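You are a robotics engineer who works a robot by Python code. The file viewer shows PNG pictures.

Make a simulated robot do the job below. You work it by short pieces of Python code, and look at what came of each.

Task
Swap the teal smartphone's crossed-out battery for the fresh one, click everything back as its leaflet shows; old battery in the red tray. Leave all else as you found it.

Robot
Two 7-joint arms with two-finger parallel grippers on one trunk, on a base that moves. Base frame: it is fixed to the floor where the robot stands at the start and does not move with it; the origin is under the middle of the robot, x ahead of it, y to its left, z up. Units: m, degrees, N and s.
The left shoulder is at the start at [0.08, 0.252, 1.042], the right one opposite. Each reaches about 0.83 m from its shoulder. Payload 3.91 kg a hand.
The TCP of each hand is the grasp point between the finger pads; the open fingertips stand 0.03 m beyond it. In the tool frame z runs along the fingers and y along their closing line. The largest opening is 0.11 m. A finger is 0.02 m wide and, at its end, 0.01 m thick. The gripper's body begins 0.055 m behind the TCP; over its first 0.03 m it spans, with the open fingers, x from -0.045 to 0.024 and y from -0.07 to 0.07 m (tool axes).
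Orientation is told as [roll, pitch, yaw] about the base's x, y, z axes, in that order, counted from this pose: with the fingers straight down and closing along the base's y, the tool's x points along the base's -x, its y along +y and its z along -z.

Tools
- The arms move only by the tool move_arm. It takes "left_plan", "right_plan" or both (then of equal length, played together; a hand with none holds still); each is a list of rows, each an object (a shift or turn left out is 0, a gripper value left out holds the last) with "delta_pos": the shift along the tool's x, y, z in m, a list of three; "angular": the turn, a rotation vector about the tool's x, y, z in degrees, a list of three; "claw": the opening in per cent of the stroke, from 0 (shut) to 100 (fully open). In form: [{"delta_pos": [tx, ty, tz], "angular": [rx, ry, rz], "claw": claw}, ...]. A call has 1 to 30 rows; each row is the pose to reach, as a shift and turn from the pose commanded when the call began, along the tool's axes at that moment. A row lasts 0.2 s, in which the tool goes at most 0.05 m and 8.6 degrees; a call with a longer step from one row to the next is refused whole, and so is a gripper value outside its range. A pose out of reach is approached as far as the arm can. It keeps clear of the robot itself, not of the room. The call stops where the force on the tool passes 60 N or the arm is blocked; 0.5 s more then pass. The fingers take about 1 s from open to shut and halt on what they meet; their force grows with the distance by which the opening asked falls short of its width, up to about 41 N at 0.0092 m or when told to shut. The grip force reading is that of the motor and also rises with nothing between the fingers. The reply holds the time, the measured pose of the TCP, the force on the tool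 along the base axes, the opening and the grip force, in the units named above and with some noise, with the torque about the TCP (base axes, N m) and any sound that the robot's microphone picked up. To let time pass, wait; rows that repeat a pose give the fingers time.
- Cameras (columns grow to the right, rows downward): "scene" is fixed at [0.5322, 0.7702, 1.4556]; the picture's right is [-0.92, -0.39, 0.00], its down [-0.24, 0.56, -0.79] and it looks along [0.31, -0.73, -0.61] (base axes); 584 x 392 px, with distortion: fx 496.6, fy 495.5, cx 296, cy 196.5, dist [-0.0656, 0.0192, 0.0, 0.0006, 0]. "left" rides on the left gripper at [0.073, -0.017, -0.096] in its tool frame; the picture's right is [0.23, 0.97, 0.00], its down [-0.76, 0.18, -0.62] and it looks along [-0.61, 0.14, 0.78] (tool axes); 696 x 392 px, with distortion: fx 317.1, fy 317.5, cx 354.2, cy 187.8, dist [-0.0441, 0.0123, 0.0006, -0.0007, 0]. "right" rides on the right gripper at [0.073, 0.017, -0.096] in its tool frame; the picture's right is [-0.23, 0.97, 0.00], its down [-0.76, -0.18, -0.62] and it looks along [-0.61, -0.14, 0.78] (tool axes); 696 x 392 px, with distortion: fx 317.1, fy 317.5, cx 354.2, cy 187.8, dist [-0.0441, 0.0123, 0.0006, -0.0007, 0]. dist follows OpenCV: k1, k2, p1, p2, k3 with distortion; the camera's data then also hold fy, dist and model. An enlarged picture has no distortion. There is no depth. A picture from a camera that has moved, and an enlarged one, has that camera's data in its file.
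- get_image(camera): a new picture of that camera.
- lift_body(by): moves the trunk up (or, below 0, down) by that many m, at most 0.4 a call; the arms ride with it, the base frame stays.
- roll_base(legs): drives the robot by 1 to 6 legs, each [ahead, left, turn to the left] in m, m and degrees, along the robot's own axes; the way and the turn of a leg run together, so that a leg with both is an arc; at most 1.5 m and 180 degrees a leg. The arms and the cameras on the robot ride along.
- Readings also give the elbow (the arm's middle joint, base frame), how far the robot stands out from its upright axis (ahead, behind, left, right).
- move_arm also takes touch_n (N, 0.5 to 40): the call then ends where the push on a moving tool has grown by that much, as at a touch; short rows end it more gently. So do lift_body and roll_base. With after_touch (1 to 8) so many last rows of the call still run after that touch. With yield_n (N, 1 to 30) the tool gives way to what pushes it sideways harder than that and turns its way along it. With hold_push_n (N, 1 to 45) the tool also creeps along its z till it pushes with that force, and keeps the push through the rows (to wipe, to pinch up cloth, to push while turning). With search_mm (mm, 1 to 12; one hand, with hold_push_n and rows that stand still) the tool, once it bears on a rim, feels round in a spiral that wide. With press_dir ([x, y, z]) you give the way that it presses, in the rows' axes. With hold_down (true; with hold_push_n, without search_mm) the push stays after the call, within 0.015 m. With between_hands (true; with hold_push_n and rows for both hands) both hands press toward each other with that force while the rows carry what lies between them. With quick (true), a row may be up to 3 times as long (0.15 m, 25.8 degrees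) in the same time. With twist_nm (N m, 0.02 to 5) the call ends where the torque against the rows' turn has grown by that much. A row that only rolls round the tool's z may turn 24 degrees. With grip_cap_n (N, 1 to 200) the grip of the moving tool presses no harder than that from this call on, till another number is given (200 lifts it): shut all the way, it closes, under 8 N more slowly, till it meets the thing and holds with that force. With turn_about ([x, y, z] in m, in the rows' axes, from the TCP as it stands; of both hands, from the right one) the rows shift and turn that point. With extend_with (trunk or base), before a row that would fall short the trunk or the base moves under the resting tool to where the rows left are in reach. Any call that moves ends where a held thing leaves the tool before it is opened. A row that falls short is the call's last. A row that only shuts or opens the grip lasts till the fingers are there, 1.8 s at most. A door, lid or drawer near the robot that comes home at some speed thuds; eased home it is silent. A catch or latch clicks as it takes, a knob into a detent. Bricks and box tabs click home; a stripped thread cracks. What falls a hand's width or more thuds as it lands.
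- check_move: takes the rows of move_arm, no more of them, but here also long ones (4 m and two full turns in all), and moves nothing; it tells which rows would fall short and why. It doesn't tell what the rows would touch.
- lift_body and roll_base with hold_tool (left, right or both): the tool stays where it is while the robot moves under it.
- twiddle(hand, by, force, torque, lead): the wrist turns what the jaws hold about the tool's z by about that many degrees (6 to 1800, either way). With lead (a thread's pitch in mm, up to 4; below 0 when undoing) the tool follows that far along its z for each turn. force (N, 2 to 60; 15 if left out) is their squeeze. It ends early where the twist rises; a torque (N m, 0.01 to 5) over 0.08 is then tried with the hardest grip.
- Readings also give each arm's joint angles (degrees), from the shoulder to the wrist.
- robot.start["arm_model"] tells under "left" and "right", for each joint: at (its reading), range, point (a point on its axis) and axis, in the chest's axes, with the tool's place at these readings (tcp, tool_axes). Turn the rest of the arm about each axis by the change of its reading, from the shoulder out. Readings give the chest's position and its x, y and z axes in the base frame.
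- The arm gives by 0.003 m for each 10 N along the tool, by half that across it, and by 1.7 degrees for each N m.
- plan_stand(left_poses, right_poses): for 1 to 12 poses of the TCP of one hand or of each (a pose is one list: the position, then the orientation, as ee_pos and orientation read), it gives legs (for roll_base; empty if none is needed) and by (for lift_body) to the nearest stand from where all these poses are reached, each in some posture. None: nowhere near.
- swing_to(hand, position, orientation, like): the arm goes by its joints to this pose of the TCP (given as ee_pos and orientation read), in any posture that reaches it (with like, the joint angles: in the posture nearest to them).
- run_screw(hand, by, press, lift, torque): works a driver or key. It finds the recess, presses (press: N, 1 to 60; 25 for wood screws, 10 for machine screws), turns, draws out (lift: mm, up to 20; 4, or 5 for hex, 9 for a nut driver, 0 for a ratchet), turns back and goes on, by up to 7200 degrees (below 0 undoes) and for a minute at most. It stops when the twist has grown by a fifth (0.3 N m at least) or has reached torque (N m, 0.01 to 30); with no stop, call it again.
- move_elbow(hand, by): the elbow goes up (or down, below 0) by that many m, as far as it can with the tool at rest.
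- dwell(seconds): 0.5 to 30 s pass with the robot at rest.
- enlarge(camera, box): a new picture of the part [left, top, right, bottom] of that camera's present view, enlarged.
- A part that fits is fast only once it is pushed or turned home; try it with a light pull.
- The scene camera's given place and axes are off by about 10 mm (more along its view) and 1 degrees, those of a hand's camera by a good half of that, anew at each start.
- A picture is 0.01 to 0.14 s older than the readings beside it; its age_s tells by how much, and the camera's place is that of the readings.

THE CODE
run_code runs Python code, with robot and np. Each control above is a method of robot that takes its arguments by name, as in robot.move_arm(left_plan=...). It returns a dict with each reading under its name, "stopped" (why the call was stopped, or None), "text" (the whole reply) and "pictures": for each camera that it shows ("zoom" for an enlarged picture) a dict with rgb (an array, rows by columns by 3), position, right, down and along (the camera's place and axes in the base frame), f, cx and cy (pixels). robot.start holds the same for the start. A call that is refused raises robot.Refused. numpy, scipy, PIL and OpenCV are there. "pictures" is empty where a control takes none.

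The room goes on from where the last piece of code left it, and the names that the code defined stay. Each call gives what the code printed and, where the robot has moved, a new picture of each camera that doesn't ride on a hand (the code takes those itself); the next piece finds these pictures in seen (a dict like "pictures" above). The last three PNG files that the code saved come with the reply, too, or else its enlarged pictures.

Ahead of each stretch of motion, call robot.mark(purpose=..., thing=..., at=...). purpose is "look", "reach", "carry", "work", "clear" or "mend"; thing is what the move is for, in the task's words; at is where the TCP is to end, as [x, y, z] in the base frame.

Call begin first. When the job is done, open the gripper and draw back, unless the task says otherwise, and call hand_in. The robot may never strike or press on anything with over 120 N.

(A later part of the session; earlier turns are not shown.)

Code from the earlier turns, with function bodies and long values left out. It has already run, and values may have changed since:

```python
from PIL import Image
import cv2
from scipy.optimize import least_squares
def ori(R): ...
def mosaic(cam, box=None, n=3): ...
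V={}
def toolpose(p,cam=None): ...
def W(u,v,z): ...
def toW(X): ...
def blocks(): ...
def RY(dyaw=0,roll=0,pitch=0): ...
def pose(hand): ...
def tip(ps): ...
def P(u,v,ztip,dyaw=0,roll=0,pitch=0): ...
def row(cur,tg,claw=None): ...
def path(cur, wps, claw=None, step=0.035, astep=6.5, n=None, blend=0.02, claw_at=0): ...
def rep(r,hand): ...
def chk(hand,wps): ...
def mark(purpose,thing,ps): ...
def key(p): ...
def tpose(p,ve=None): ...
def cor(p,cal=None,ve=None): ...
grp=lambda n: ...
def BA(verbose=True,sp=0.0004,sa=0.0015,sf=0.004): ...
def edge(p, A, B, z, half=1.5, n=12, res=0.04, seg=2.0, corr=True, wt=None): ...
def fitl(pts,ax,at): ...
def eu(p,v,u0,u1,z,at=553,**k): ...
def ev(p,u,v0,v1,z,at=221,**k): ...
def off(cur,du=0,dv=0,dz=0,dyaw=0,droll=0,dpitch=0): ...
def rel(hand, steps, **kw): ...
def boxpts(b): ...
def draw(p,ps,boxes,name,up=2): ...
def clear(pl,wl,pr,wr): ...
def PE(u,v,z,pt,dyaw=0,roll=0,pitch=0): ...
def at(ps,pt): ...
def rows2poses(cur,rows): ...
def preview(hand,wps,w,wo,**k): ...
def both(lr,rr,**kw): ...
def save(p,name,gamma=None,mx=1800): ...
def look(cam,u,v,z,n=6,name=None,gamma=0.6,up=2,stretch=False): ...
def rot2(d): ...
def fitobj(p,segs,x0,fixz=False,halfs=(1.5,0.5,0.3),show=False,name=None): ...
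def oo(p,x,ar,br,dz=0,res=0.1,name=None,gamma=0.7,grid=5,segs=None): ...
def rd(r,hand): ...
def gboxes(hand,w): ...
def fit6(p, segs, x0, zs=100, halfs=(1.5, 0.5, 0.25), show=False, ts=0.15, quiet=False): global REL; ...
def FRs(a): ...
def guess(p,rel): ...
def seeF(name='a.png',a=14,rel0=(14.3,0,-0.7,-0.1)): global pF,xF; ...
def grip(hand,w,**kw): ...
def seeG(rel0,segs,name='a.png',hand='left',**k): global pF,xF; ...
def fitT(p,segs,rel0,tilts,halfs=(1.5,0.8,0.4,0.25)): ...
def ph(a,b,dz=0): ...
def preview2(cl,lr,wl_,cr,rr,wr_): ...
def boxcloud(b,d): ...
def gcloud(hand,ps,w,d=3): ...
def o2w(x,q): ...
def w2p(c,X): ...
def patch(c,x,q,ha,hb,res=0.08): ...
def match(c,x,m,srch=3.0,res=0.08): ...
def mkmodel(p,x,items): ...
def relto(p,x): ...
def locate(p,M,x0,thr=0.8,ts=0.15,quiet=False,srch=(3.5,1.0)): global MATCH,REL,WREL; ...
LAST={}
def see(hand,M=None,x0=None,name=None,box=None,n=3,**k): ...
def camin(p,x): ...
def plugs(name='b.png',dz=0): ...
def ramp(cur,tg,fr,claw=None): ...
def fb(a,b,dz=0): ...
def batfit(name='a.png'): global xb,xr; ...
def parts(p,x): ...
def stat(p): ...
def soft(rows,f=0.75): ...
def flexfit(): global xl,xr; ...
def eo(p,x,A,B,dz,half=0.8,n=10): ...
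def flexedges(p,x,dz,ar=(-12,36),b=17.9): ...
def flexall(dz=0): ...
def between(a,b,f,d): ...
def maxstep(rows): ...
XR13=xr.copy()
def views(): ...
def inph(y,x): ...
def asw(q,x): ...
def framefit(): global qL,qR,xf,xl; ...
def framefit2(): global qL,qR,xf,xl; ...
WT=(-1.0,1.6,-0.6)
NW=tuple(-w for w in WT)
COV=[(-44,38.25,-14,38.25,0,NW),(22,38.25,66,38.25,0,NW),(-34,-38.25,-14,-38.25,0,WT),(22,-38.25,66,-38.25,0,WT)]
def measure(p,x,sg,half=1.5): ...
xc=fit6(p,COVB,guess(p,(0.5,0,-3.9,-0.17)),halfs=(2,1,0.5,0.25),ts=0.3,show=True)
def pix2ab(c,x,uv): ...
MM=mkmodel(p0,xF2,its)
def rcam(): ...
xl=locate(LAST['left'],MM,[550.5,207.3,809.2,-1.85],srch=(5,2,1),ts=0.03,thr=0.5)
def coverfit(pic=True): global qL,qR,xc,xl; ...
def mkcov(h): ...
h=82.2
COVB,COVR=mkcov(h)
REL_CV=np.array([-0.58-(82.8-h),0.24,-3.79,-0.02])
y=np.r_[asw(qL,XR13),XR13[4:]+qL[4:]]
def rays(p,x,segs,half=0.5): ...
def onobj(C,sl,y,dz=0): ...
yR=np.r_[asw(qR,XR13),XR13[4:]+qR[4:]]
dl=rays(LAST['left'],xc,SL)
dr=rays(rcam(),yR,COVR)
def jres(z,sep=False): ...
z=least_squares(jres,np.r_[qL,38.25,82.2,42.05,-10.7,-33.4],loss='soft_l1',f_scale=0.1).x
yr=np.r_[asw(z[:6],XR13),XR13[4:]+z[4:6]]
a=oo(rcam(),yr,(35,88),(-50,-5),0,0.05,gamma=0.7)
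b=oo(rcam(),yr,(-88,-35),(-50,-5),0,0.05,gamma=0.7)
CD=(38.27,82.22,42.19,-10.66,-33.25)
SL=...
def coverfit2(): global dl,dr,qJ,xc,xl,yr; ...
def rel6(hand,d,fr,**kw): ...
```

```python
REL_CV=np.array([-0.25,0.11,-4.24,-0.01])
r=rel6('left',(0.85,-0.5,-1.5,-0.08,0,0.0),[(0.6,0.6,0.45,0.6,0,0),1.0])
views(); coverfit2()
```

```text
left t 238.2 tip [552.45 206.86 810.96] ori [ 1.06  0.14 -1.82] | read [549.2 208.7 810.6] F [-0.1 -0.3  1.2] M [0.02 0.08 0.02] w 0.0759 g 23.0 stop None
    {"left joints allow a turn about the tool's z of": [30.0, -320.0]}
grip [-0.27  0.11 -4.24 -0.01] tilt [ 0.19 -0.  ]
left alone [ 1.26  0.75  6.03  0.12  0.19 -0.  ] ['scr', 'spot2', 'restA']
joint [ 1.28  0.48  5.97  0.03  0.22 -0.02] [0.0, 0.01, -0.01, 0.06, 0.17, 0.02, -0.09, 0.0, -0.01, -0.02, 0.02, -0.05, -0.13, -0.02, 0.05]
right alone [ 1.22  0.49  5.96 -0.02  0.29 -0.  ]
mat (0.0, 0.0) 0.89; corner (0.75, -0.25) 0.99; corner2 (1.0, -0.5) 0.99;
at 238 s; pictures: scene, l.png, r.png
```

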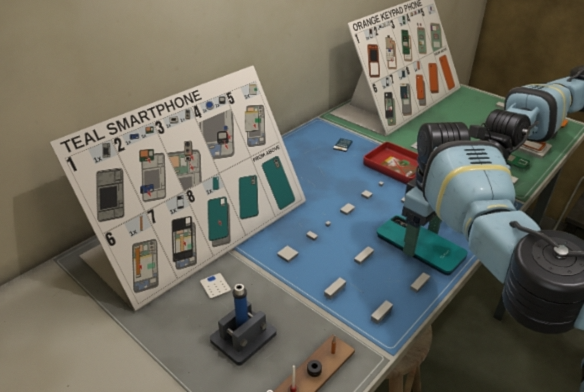

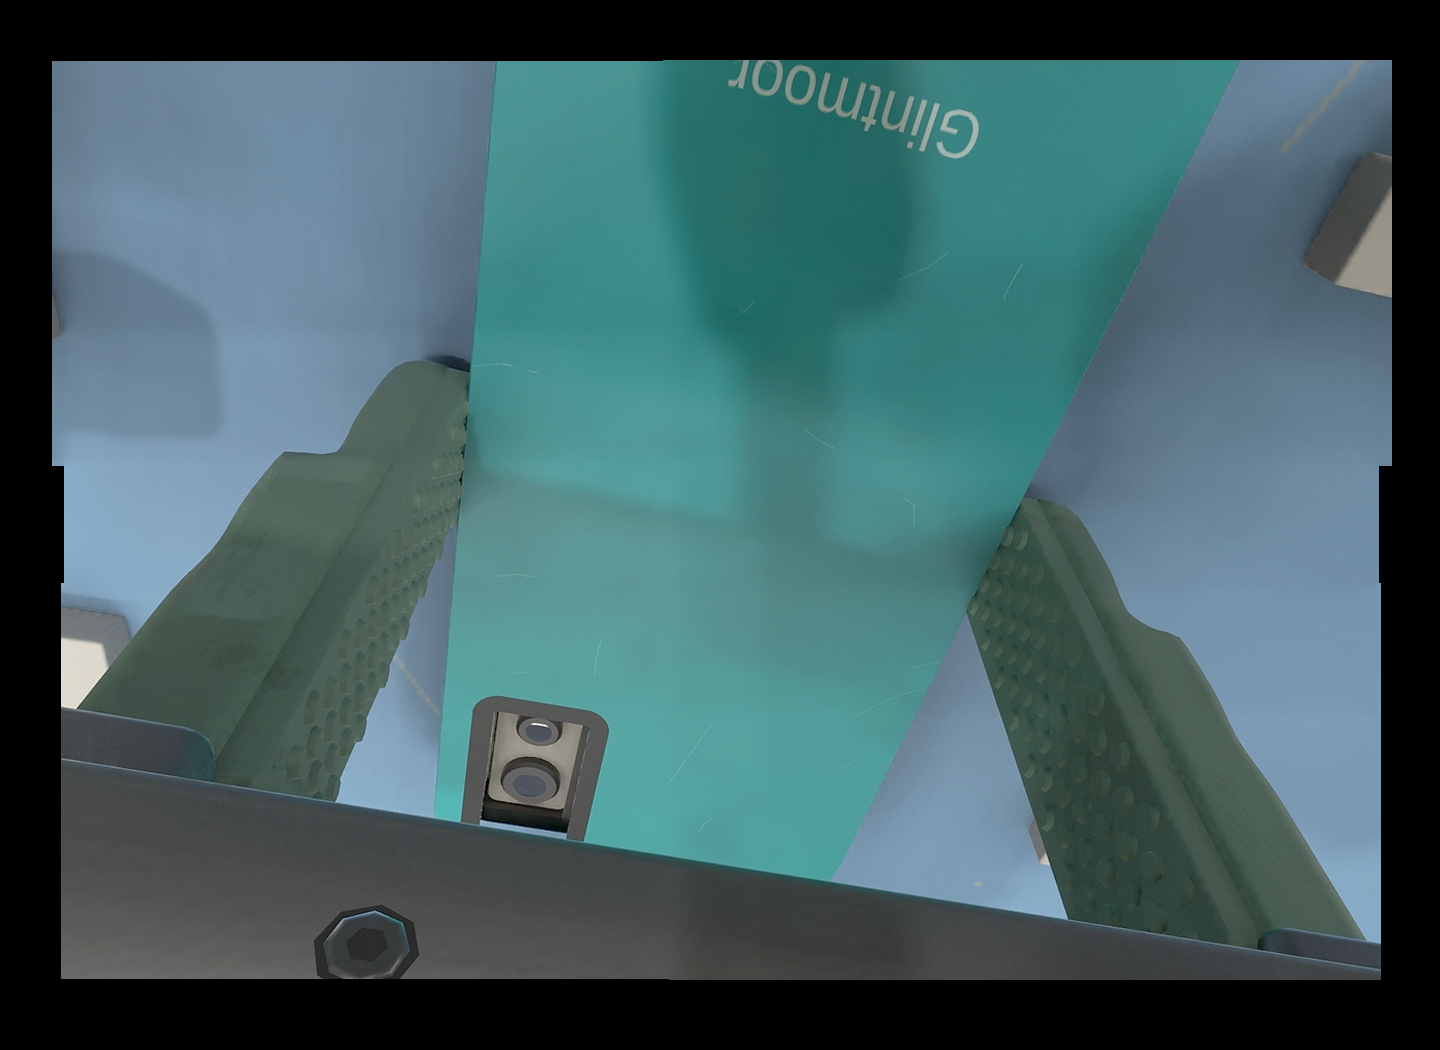

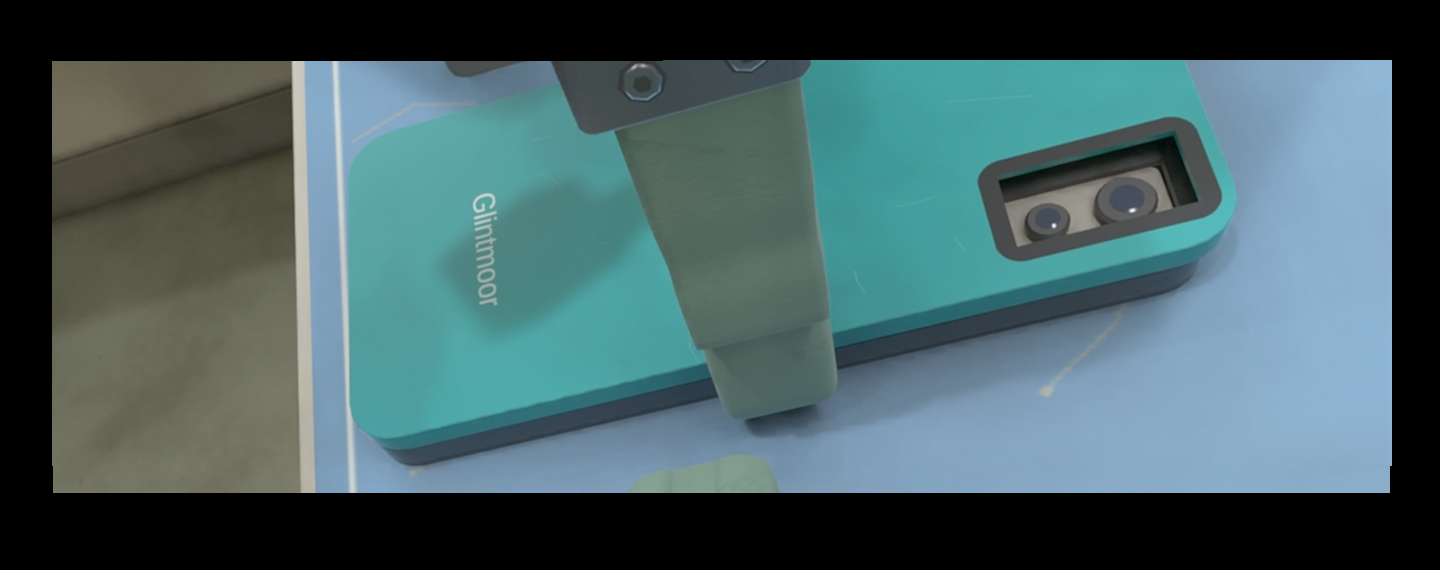

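```python
r=rel6('left',(-1.05,-0.55,-0.3,-0.08,0,0.0),[(0.35,0.4,0,0.4,0,0),(0.7,0.8,0.3,0.8,0,0),1.0])
views(); coverfit2()
```

```text
left t 239.1 tip [550.48 207.31 809.33] ori [ 1.14  0.02 -1.91] | read [548.7 206.7 807.8] F [-0.4  0.4  0. ] M [-0.01  0.01  0.  ] w 0.0759 g 23.2 stop None
    {"left joints allow a turn about the tool's z of": [30.0, -320.0]}
grip [-0.21  0.1  -4.26 -0.01] tilt [0.3 0. ]
left alone [-0.45  0.17  4.04 -0.08  0.3   0.  ] ['scr', 'spot2', 'restA']
joint [-0.26 -0.18  4.21 -0.09  0.17  0.06] [-0.06, -0.06, 0.14, 0.07, -0.1, -0.01, -0.1, -0.02, 0.19, 0.02, -0.01, -0.03, 0.02, 0.03, 0.07]
right alone [-0.25 -0.33  4.42 -0.16  0.28  0.07]
mat (0.0, 0.25) 0.87; corner (1.0, 2.5) 0.98; corner2 (0.25, 2.25) 0.98;
at 239 s; pictures: scene, l.png, r.png
```

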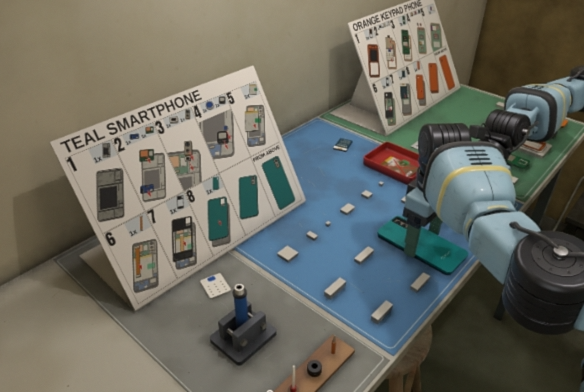

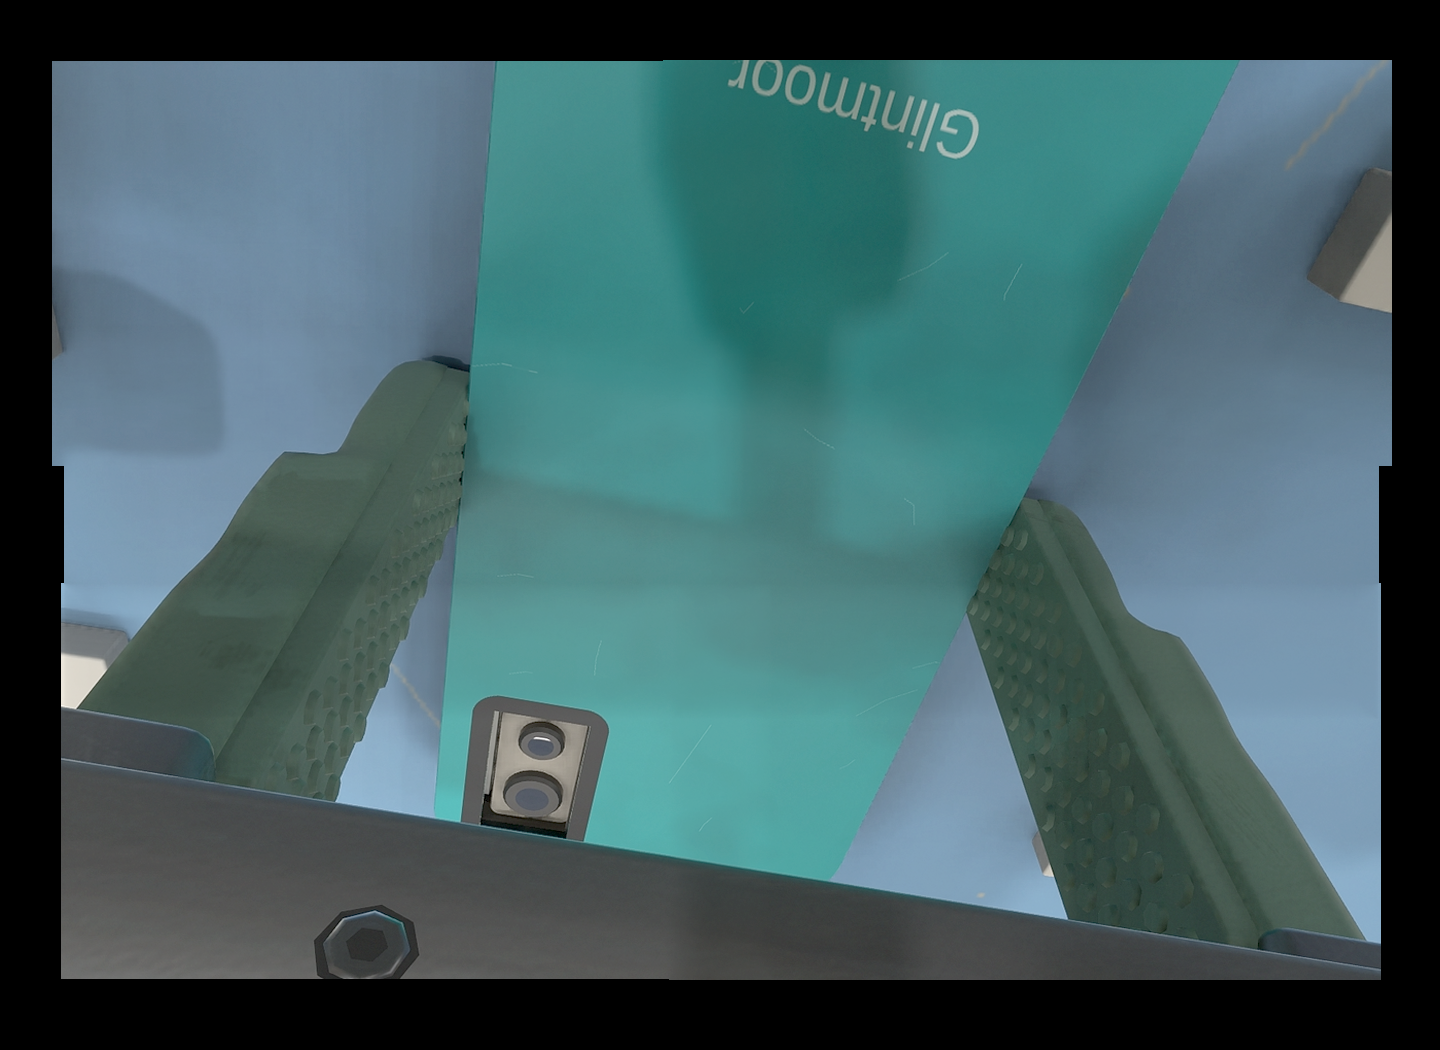

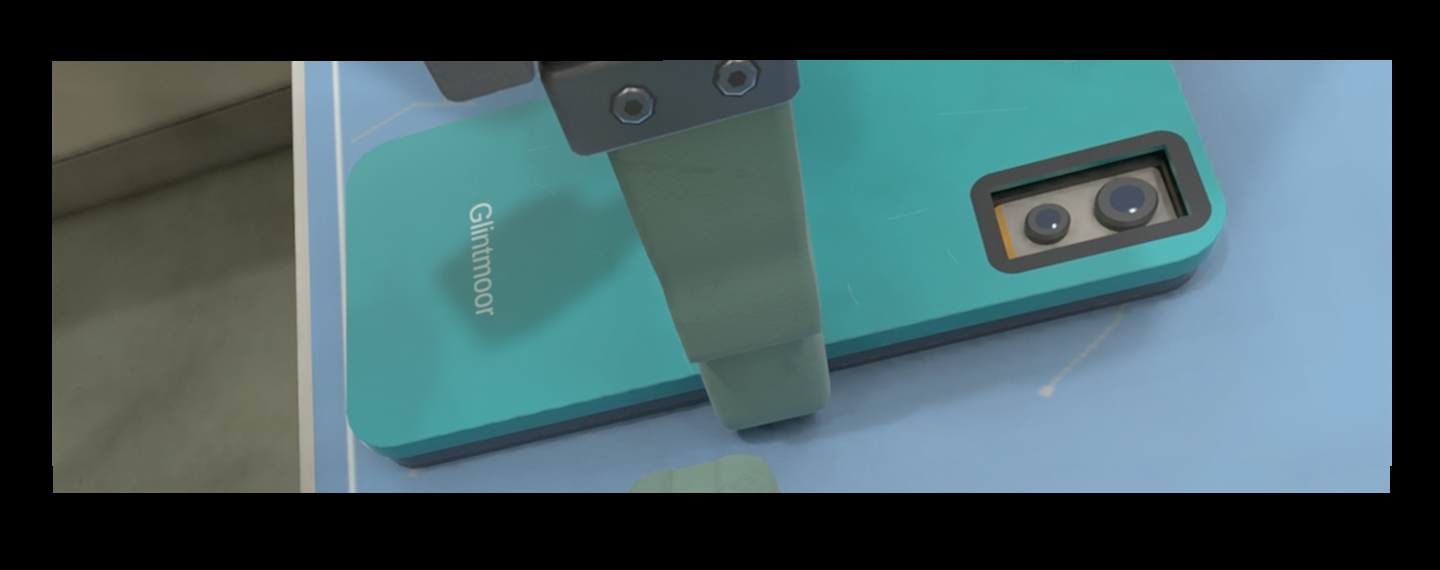

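```python
cur=pose('left')
mark('work','teal cover',off(cur,0,0,-1.8))
r=rel('left',[(0,0,-0.8,0),(0.05,0,-1.8,0),(0.1,0,-3.3,0),(0.1,0,-5.5,0),(0.1,0,-8.2,0),(0.1,0,-11,0),(0.1,0,-13,0)])
views(); coverfit2()
```

```text
left t 240.7 tip [549.86 206.02 806.54] ori [ 1.09 -0.23 -1.78] | read [547.2 207.2 806.4] F [-0.4  1.4 20.7] M [ 0.08  0.04 -0.01] w 0.0759 g 23.2 stop None
    {"left joints allow a turn about the tool's z of": [30.0, -320.0], 'heard': 'snap'}
grip [-0.24  0.1  -4.32 -0.02] tilt [0.14 0.  ]
left alone [-0.72 -0.75  2.99 -0.05  0.14  0.  ] ['scr', 'restA']
joint [-0.27 -1.05  2.76 -0.12  0.14  0.1 ] [0.11, 0.07, -0.01, 0.0, -0.02, 0.02, -0.12, -0.08, 0.11, -0.16, 0.0, -0.02, 0.07, -0.23, 0.03]
right alone [-0.2  -1.25  2.87 -0.04 -0.02 -0.17]
mat (4.0, -0.25) 0.86; corner (5.75, 4.25) 0.96; corner2 (5.0, 6.25) 0.97;
at 241 s; pictures: scene, l.png, r.png
```

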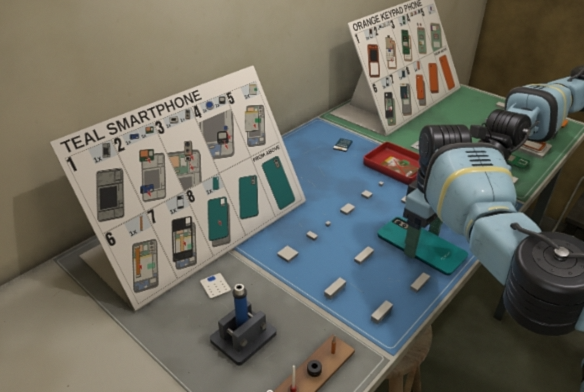

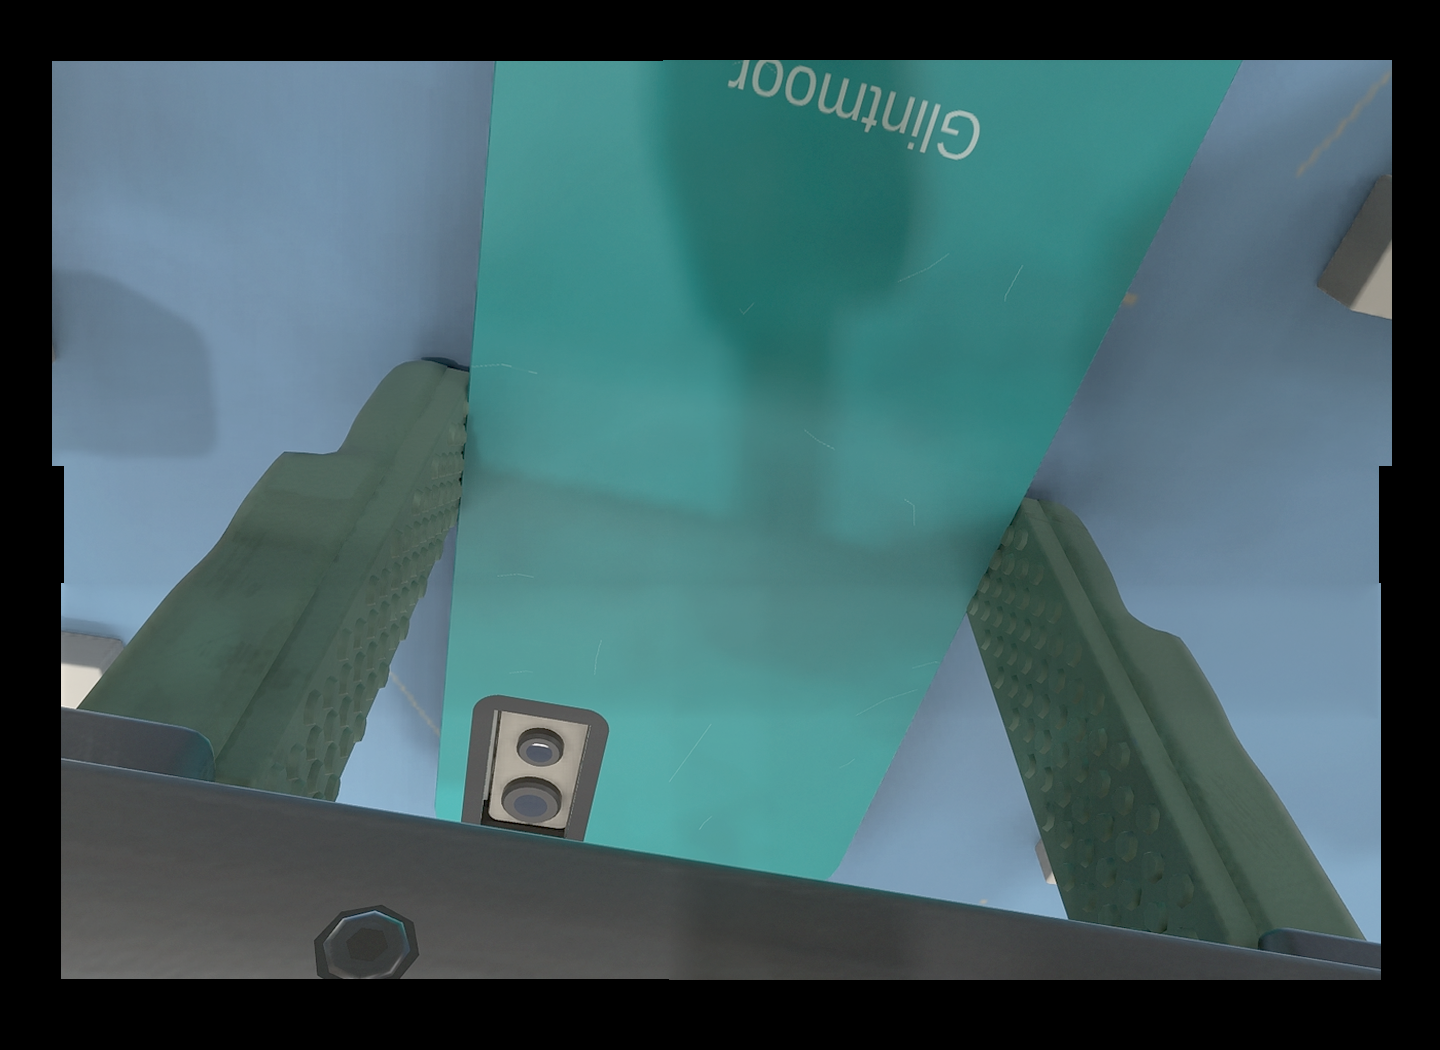

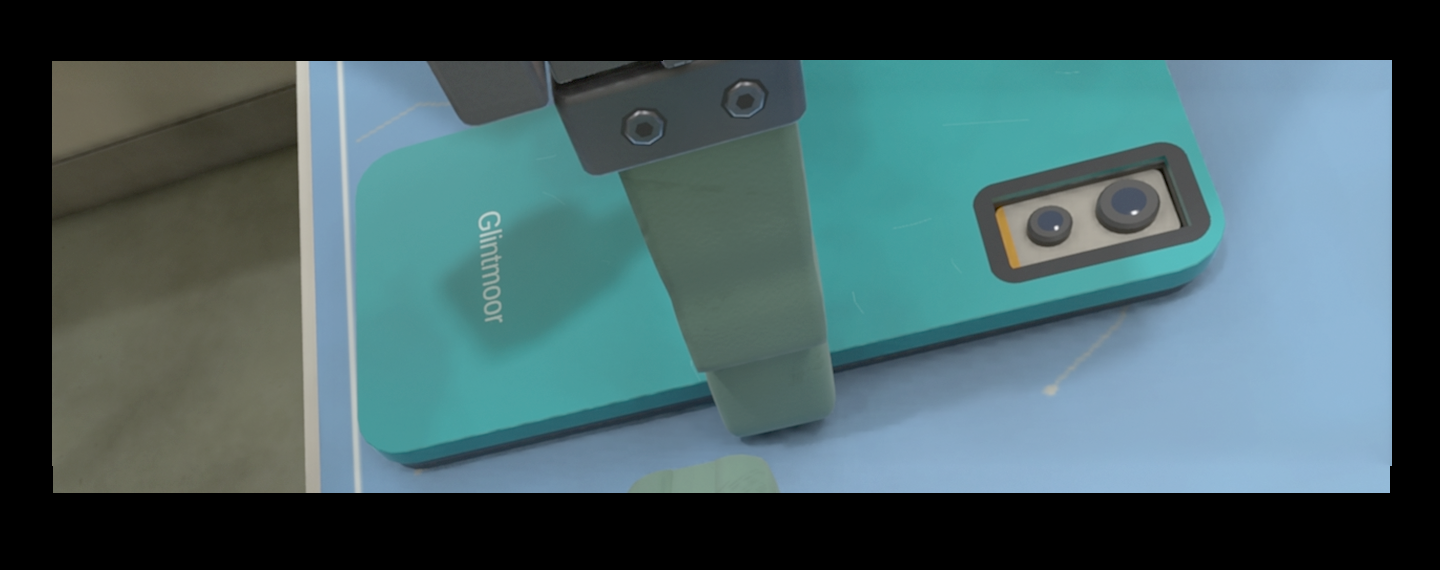

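```python
V['lCoverPressed']=LAST['left']
cur=pose('left')
mark('work','teal cover',off(cur,0,0,4))
r=rel('left',[(0,0.3,5,0),(0,0.5,10,0),(0,0.5,13,0),(0,0.5,15.2,0),(0,0.5,16,0)])
views(); p=LAST['left']
xc=fit6(p,COVB,guess(p,REL_CV),halfs=(1.5,0.6,0.25),ts=0.3)
x5=fit6(V['l5'],COVB,guess(V['l5'],(-1,0,-4.2,-0.17)),halfs=(1.5,0.5,0.25),ts=0.3)
xp=fit6(V['lCoverPressed'],COVB,guess(V['lCoverPressed'],REL_CV),halfs=(1.5,0.5,0.25),ts=0.3)
Image.fromarray(np.hstack([oo(q,x,(38,80),(-36,-8),0,0.05,gamma=0.6) for q,x in((V['l5'],x5),(V['lCoverPressed'],xp),(p,xc))])).save('a.png')
xl=locate(p,MM,[550.5,207.0,809.0,-1.85],srch=(5,2,1),ts=0.03,thr=0.5,quiet=True); print(inph(xc,xl).round(2),list(MATCH))
```

```text
left t 242.1 tip [549.02 207.09 811.27] ori [ 1.03  0.2  -1.96] | read [547.8 207.9 811.8] F [ 0.3 -0.2 -1.1] M [-0.03 -0.02  0.03] w 0.0759 g 22.9 stop None
    {"left joints allow a turn about the tool's z of": [30.0, -320.0]}
obj [549.31 206.97 815.57  -1.94  -0.32   0.  ]  tip-obj [-0.3   0.11 -4.31 -0.02] tilt [1.03 0.2 ] mad 0.002
obj [553.89 207.69 810.6   -0.44   0.1   -0.  ]  tip-obj [-1.08  0.05 -4.11 -0.17] tilt [-0.08 -0.01] mad 0.002
obj [550.09 205.91 810.86  -1.77   0.14   0.  ]  tip-obj [-0.23  0.1  -4.32 -0.02] tilt [ 1.09 -0.23] mad 0.001
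[-0.73  0.19  7.61 -0.02 -0.32  0.  ] ['scr', 'spot2', 'restA']
at 242 s; pictures: scene, l.png, r.png, a.png
```

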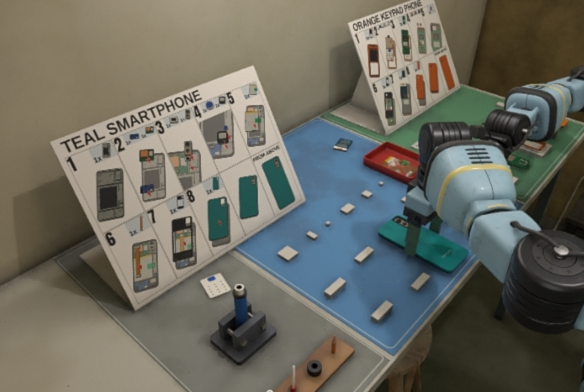

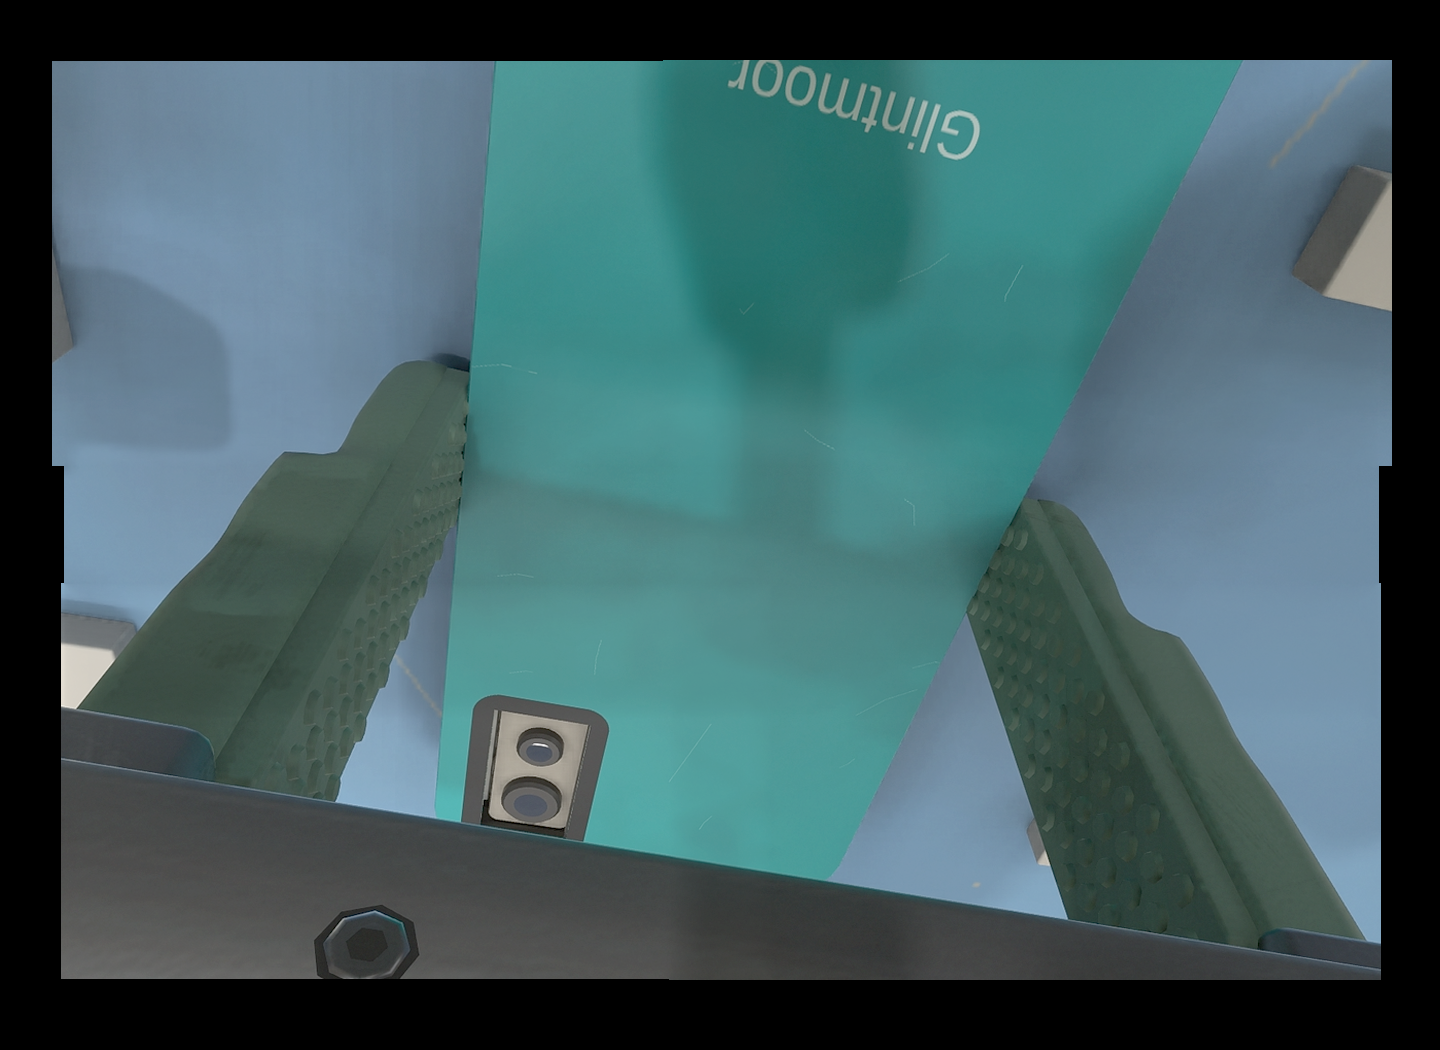

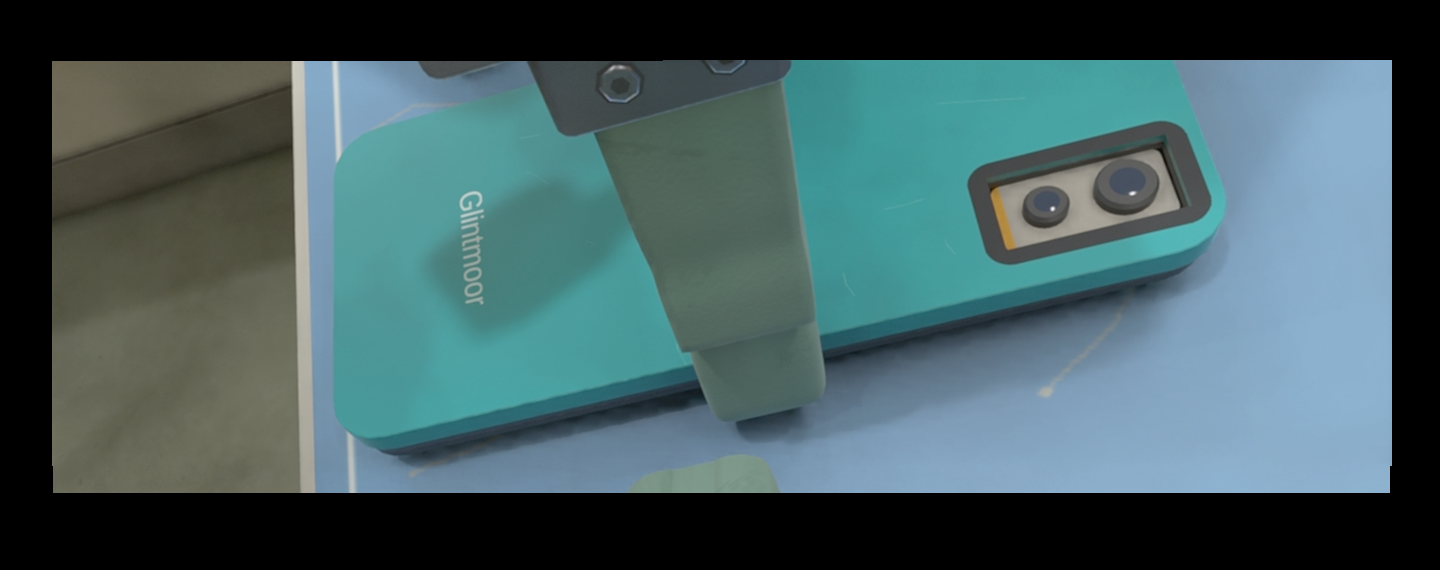

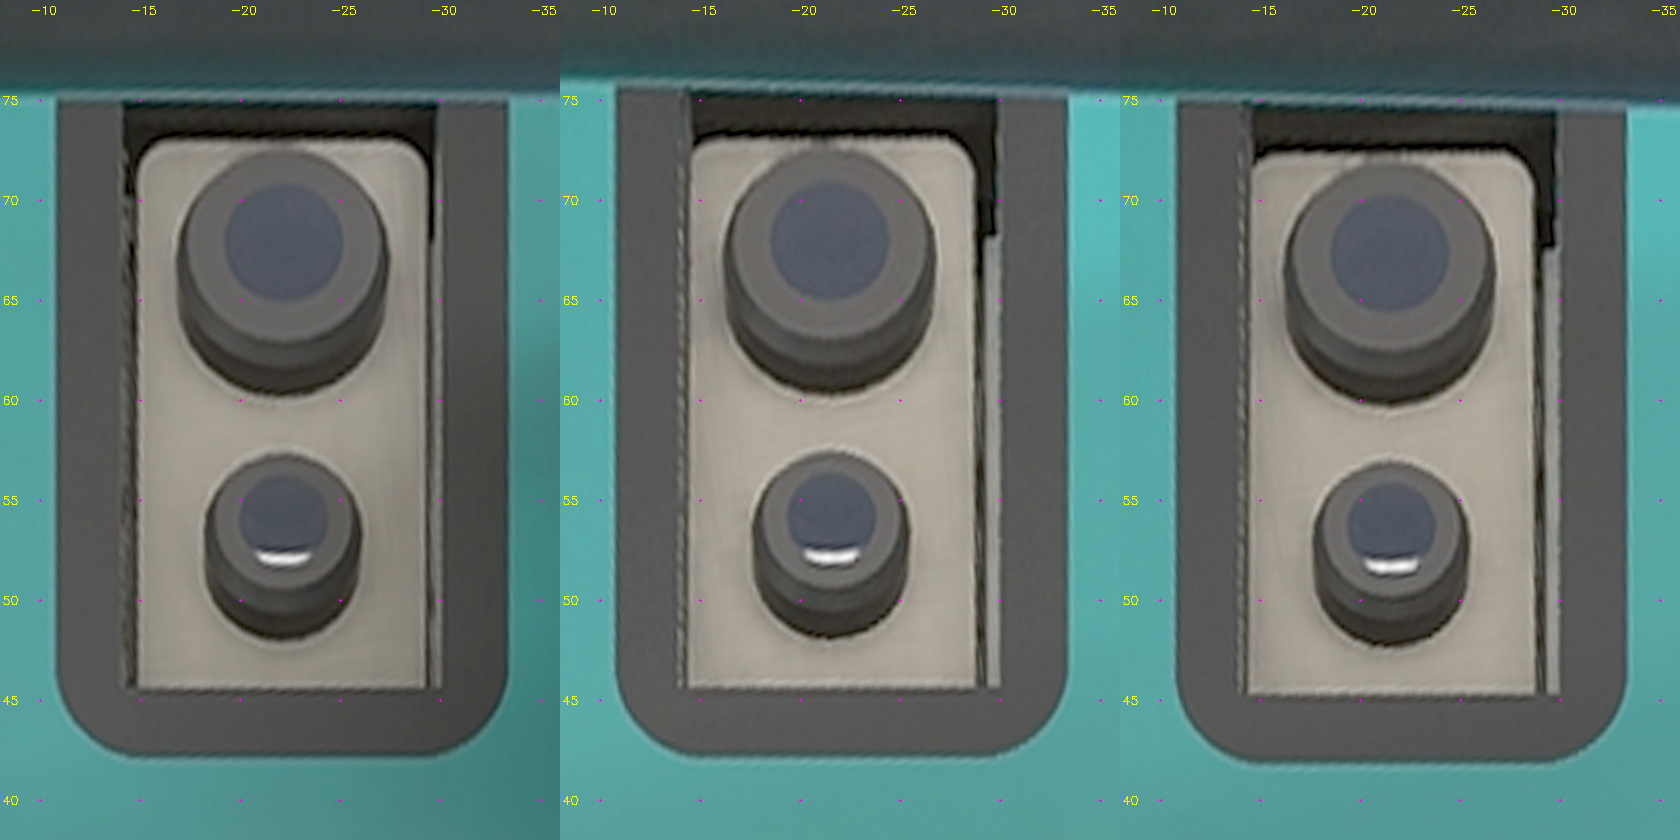

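```python
cur=pose('left')
mark('carry','teal smartphone',off(cur,3.8,13.5,-5,1.4))
r=rel('left',[(1.1,4,0,0.4),(2.8,10,-0.6,1.0),(3.7,13.2,-2.2,1.35),(3.8,13.5,-4.3,1.4),(3.8,13.5,-5.7,1.4)])
p=LAST['left']=mosaic('left',[140,0,570,300],3); save(p,'l.png',0.7)
xc=fit6(p,COVB,guess(p,REL_CV),halfs=(1.5,0.6,0.25),ts=0.3)
xl=locate(p,MM,[550.5,207.0,809.0,-1.85],srch=(5,2,1),ts=0.03,thr=0.5,quiet=True); print(inph(xc,xl).round(2),list(MATCH))
for h in ('left','right'): print(h,toW(np.array(robot.start[h+'_ee_pos'])).round(0),robot.start[h+'_orientation'],tip(pose(h)).round(0))
```

```text
left t 243.4 tip [553.36 219.47 807.25] ori [ 1.12 -0.08 -0.98] | read [551.5 221.9 805.6] F [-1.8 -2.   0.7] M [ 0.03 -0.13  0.02] w 0.0759 g 23.0 stop None
    {"left joints allow a turn about the tool's z of": [30.0, -320.0]}
obj [553.57 219.36 811.61  -0.96   0.03   0.  ]  tip-obj [-0.21  0.11 -4.35 -0.02] tilt [ 1.12 -0.08] mad 0.003
[ 2.93 13.97  2.46  0.92  0.03  0.  ] ['spot2', 'restA']
left [343. 351. 995.] [0.0, -0.1, 0.0] [553. 219. 807.]
right [ 364.  -36. 1022.] [0.0, 0.0, 0.0] [535. 125. 842.]
at 243 s; pictures: scene, l.png
```

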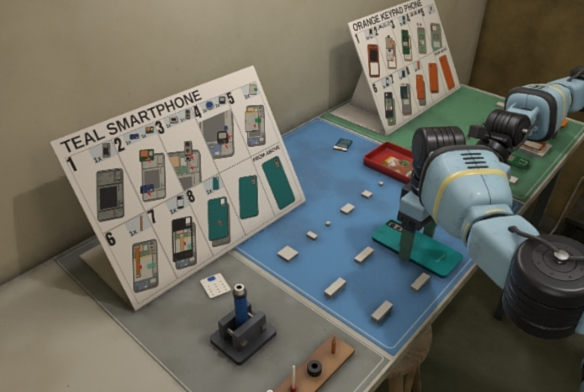

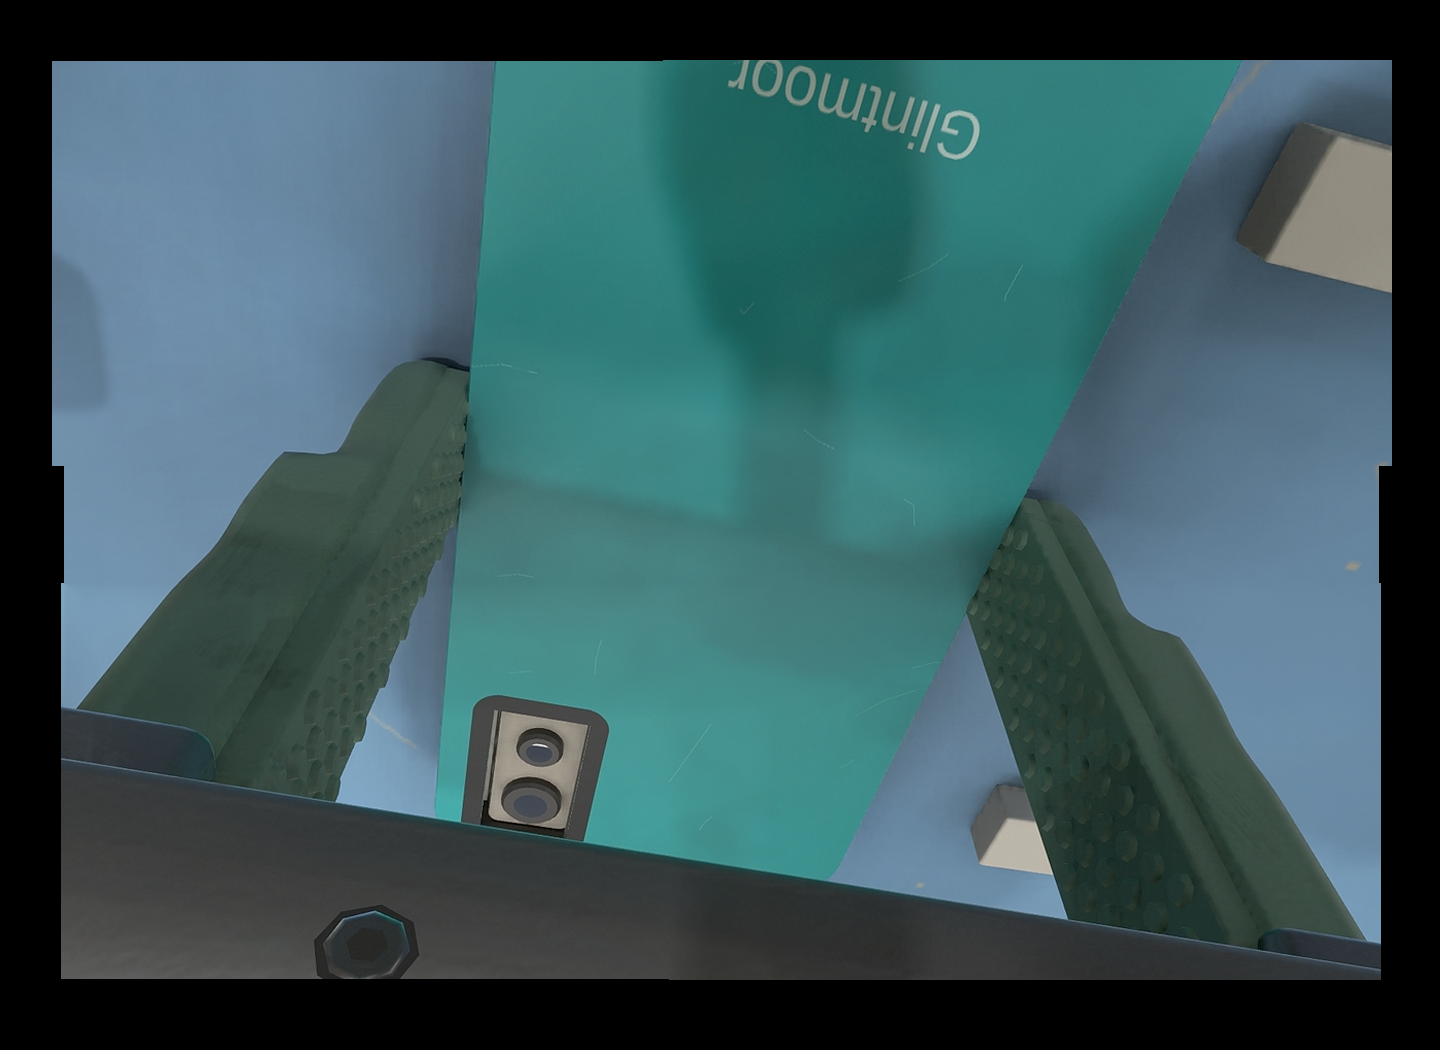

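```python
cl=pose('left'); cr=pose('right')
wl=[off(cl,0,0,45),off(cl,-70,60,150)]
wr=[off(cr,0,-25,40),off(cr,-50,-70,140)]
lr=path(cl,wl,claw=110,claw_at=2,n=7); rr=path(cr,wr,claw=110,claw_at=1,n=7)
print(maxstep(lr),maxstep(rr))
print(robot.check_move(left_plan=lr,right_plan=rr)['text'])
print([np.round(clear(a,110,b,110),3) for a,b in zip(rows2poses(cl,lr),rows2poses(cr,rr))])
```

```text
(np.float64(6.2120151789756414e-18), np.float64(0.03691248754388205)) (np.float64(8.2662618494988345e-16), np.float64(0.033685451425720644))
every row is in reach
Traceback (most recent call last):
  File "code175", line 7, in <module>
    print([np.round(clear(a,110,b,110),3) for a,b in zip(rows2poses(cl,lr),rows2poses(cr,rr))])
           ~~~~~~~~^^^^^^^^^^^^^^^^^^^^^^
ValueError: setting an array element with a sequence. The requested array has an inhomogeneous shape after 1 dimensions. The detected shape was (3,) + inhomogeneous part.
at 243 s; pictures: scene
```

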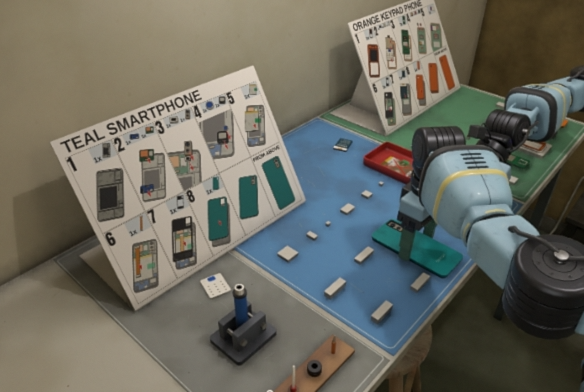

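```python
cs=[float(clear(a,110,b,110)[0]) for a,b in zip(rows2poses(cl,lr),rows2poses(cr,rr))]; c0_=float(clear(cl,76,cr,0)[0]); print(c0_,cs)
assert min(cs)>0.6*c0_
mark('clear','teal smartphone',wl[-1])
r=grip('left',90)
assert r['left_width']>0.086
r=both(lr,rr)
s=mosaic('scene',[200,90,584,392],3); save(s,'a.png',0.8)
z=robot.get_image(camera='left')['pictures']['left']; z2=robot.get_image(camera='right')['pictures']['right']
Image.fromarray(np.vstack([z['rgb'],z2['rgb']]).astype(np.uint8)).resize((1392,1568)).save('b.png')
s1=robot.get_image(camera='scene')['pictures']['scene']
Image.fromarray(np.vstack([robot.start['pictures']['scene']['rgb'],s1['rgb']]).astype(np.uint8)).resize((1168,1568),Image.LANCZOS).save('c.png')
```

```text
34.1 [36.1, 47.3, 74.0, 101.7, 127.3, 144.2, 150.7]
left t 244.3 tip [554.3  220.11 805.91] ori [ 1.1 -0.2 -0.5] | read [551.4 220.4 805.3] F [ 0.4  0.6 -0.4] M [ 0.02 -0.02 -0.02] w 0.0897 g 0.1 stop None
    {'left_mean force': [-0.14, 0.25, 1.38], 'right_mean force': [-0.15, -0.35, 0.12], "left joints allow a turn about the tool's z of": [30.0, -320.0]}
left t 246.4 tip [483.12 278.22 957.4 ] ori [ 1.14 -0.03 -0.44] | read [482.9 280.3 958.7] F [ 0.2 -0.3 -0.6] M [-0.01 -0.03 -0.02] w 0.1097 g 0.1 stop None
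    {"left joints allow a turn about the tool's z of": [30.0, -320.0], "right joints allow a turn about the tool's z of": [180.0, -160.0]}
right t 246.4 tip [487.78  52.98 982.14] ori [  0.04  57.08 -91.97] | read [488.1  53.9 981. ] F [-0.4  0.9  1.1] M [ 0.02 -0.02  0.  ] w 0.1096 g 0.0 stop None
    {"left joints allow a turn about the tool's z of": [30.0, -320.0], "right joints allow a turn about the tool's z of": [180.0, -160.0]}
at 246 s; pictures: scene, a.png, b.png, c.png
```

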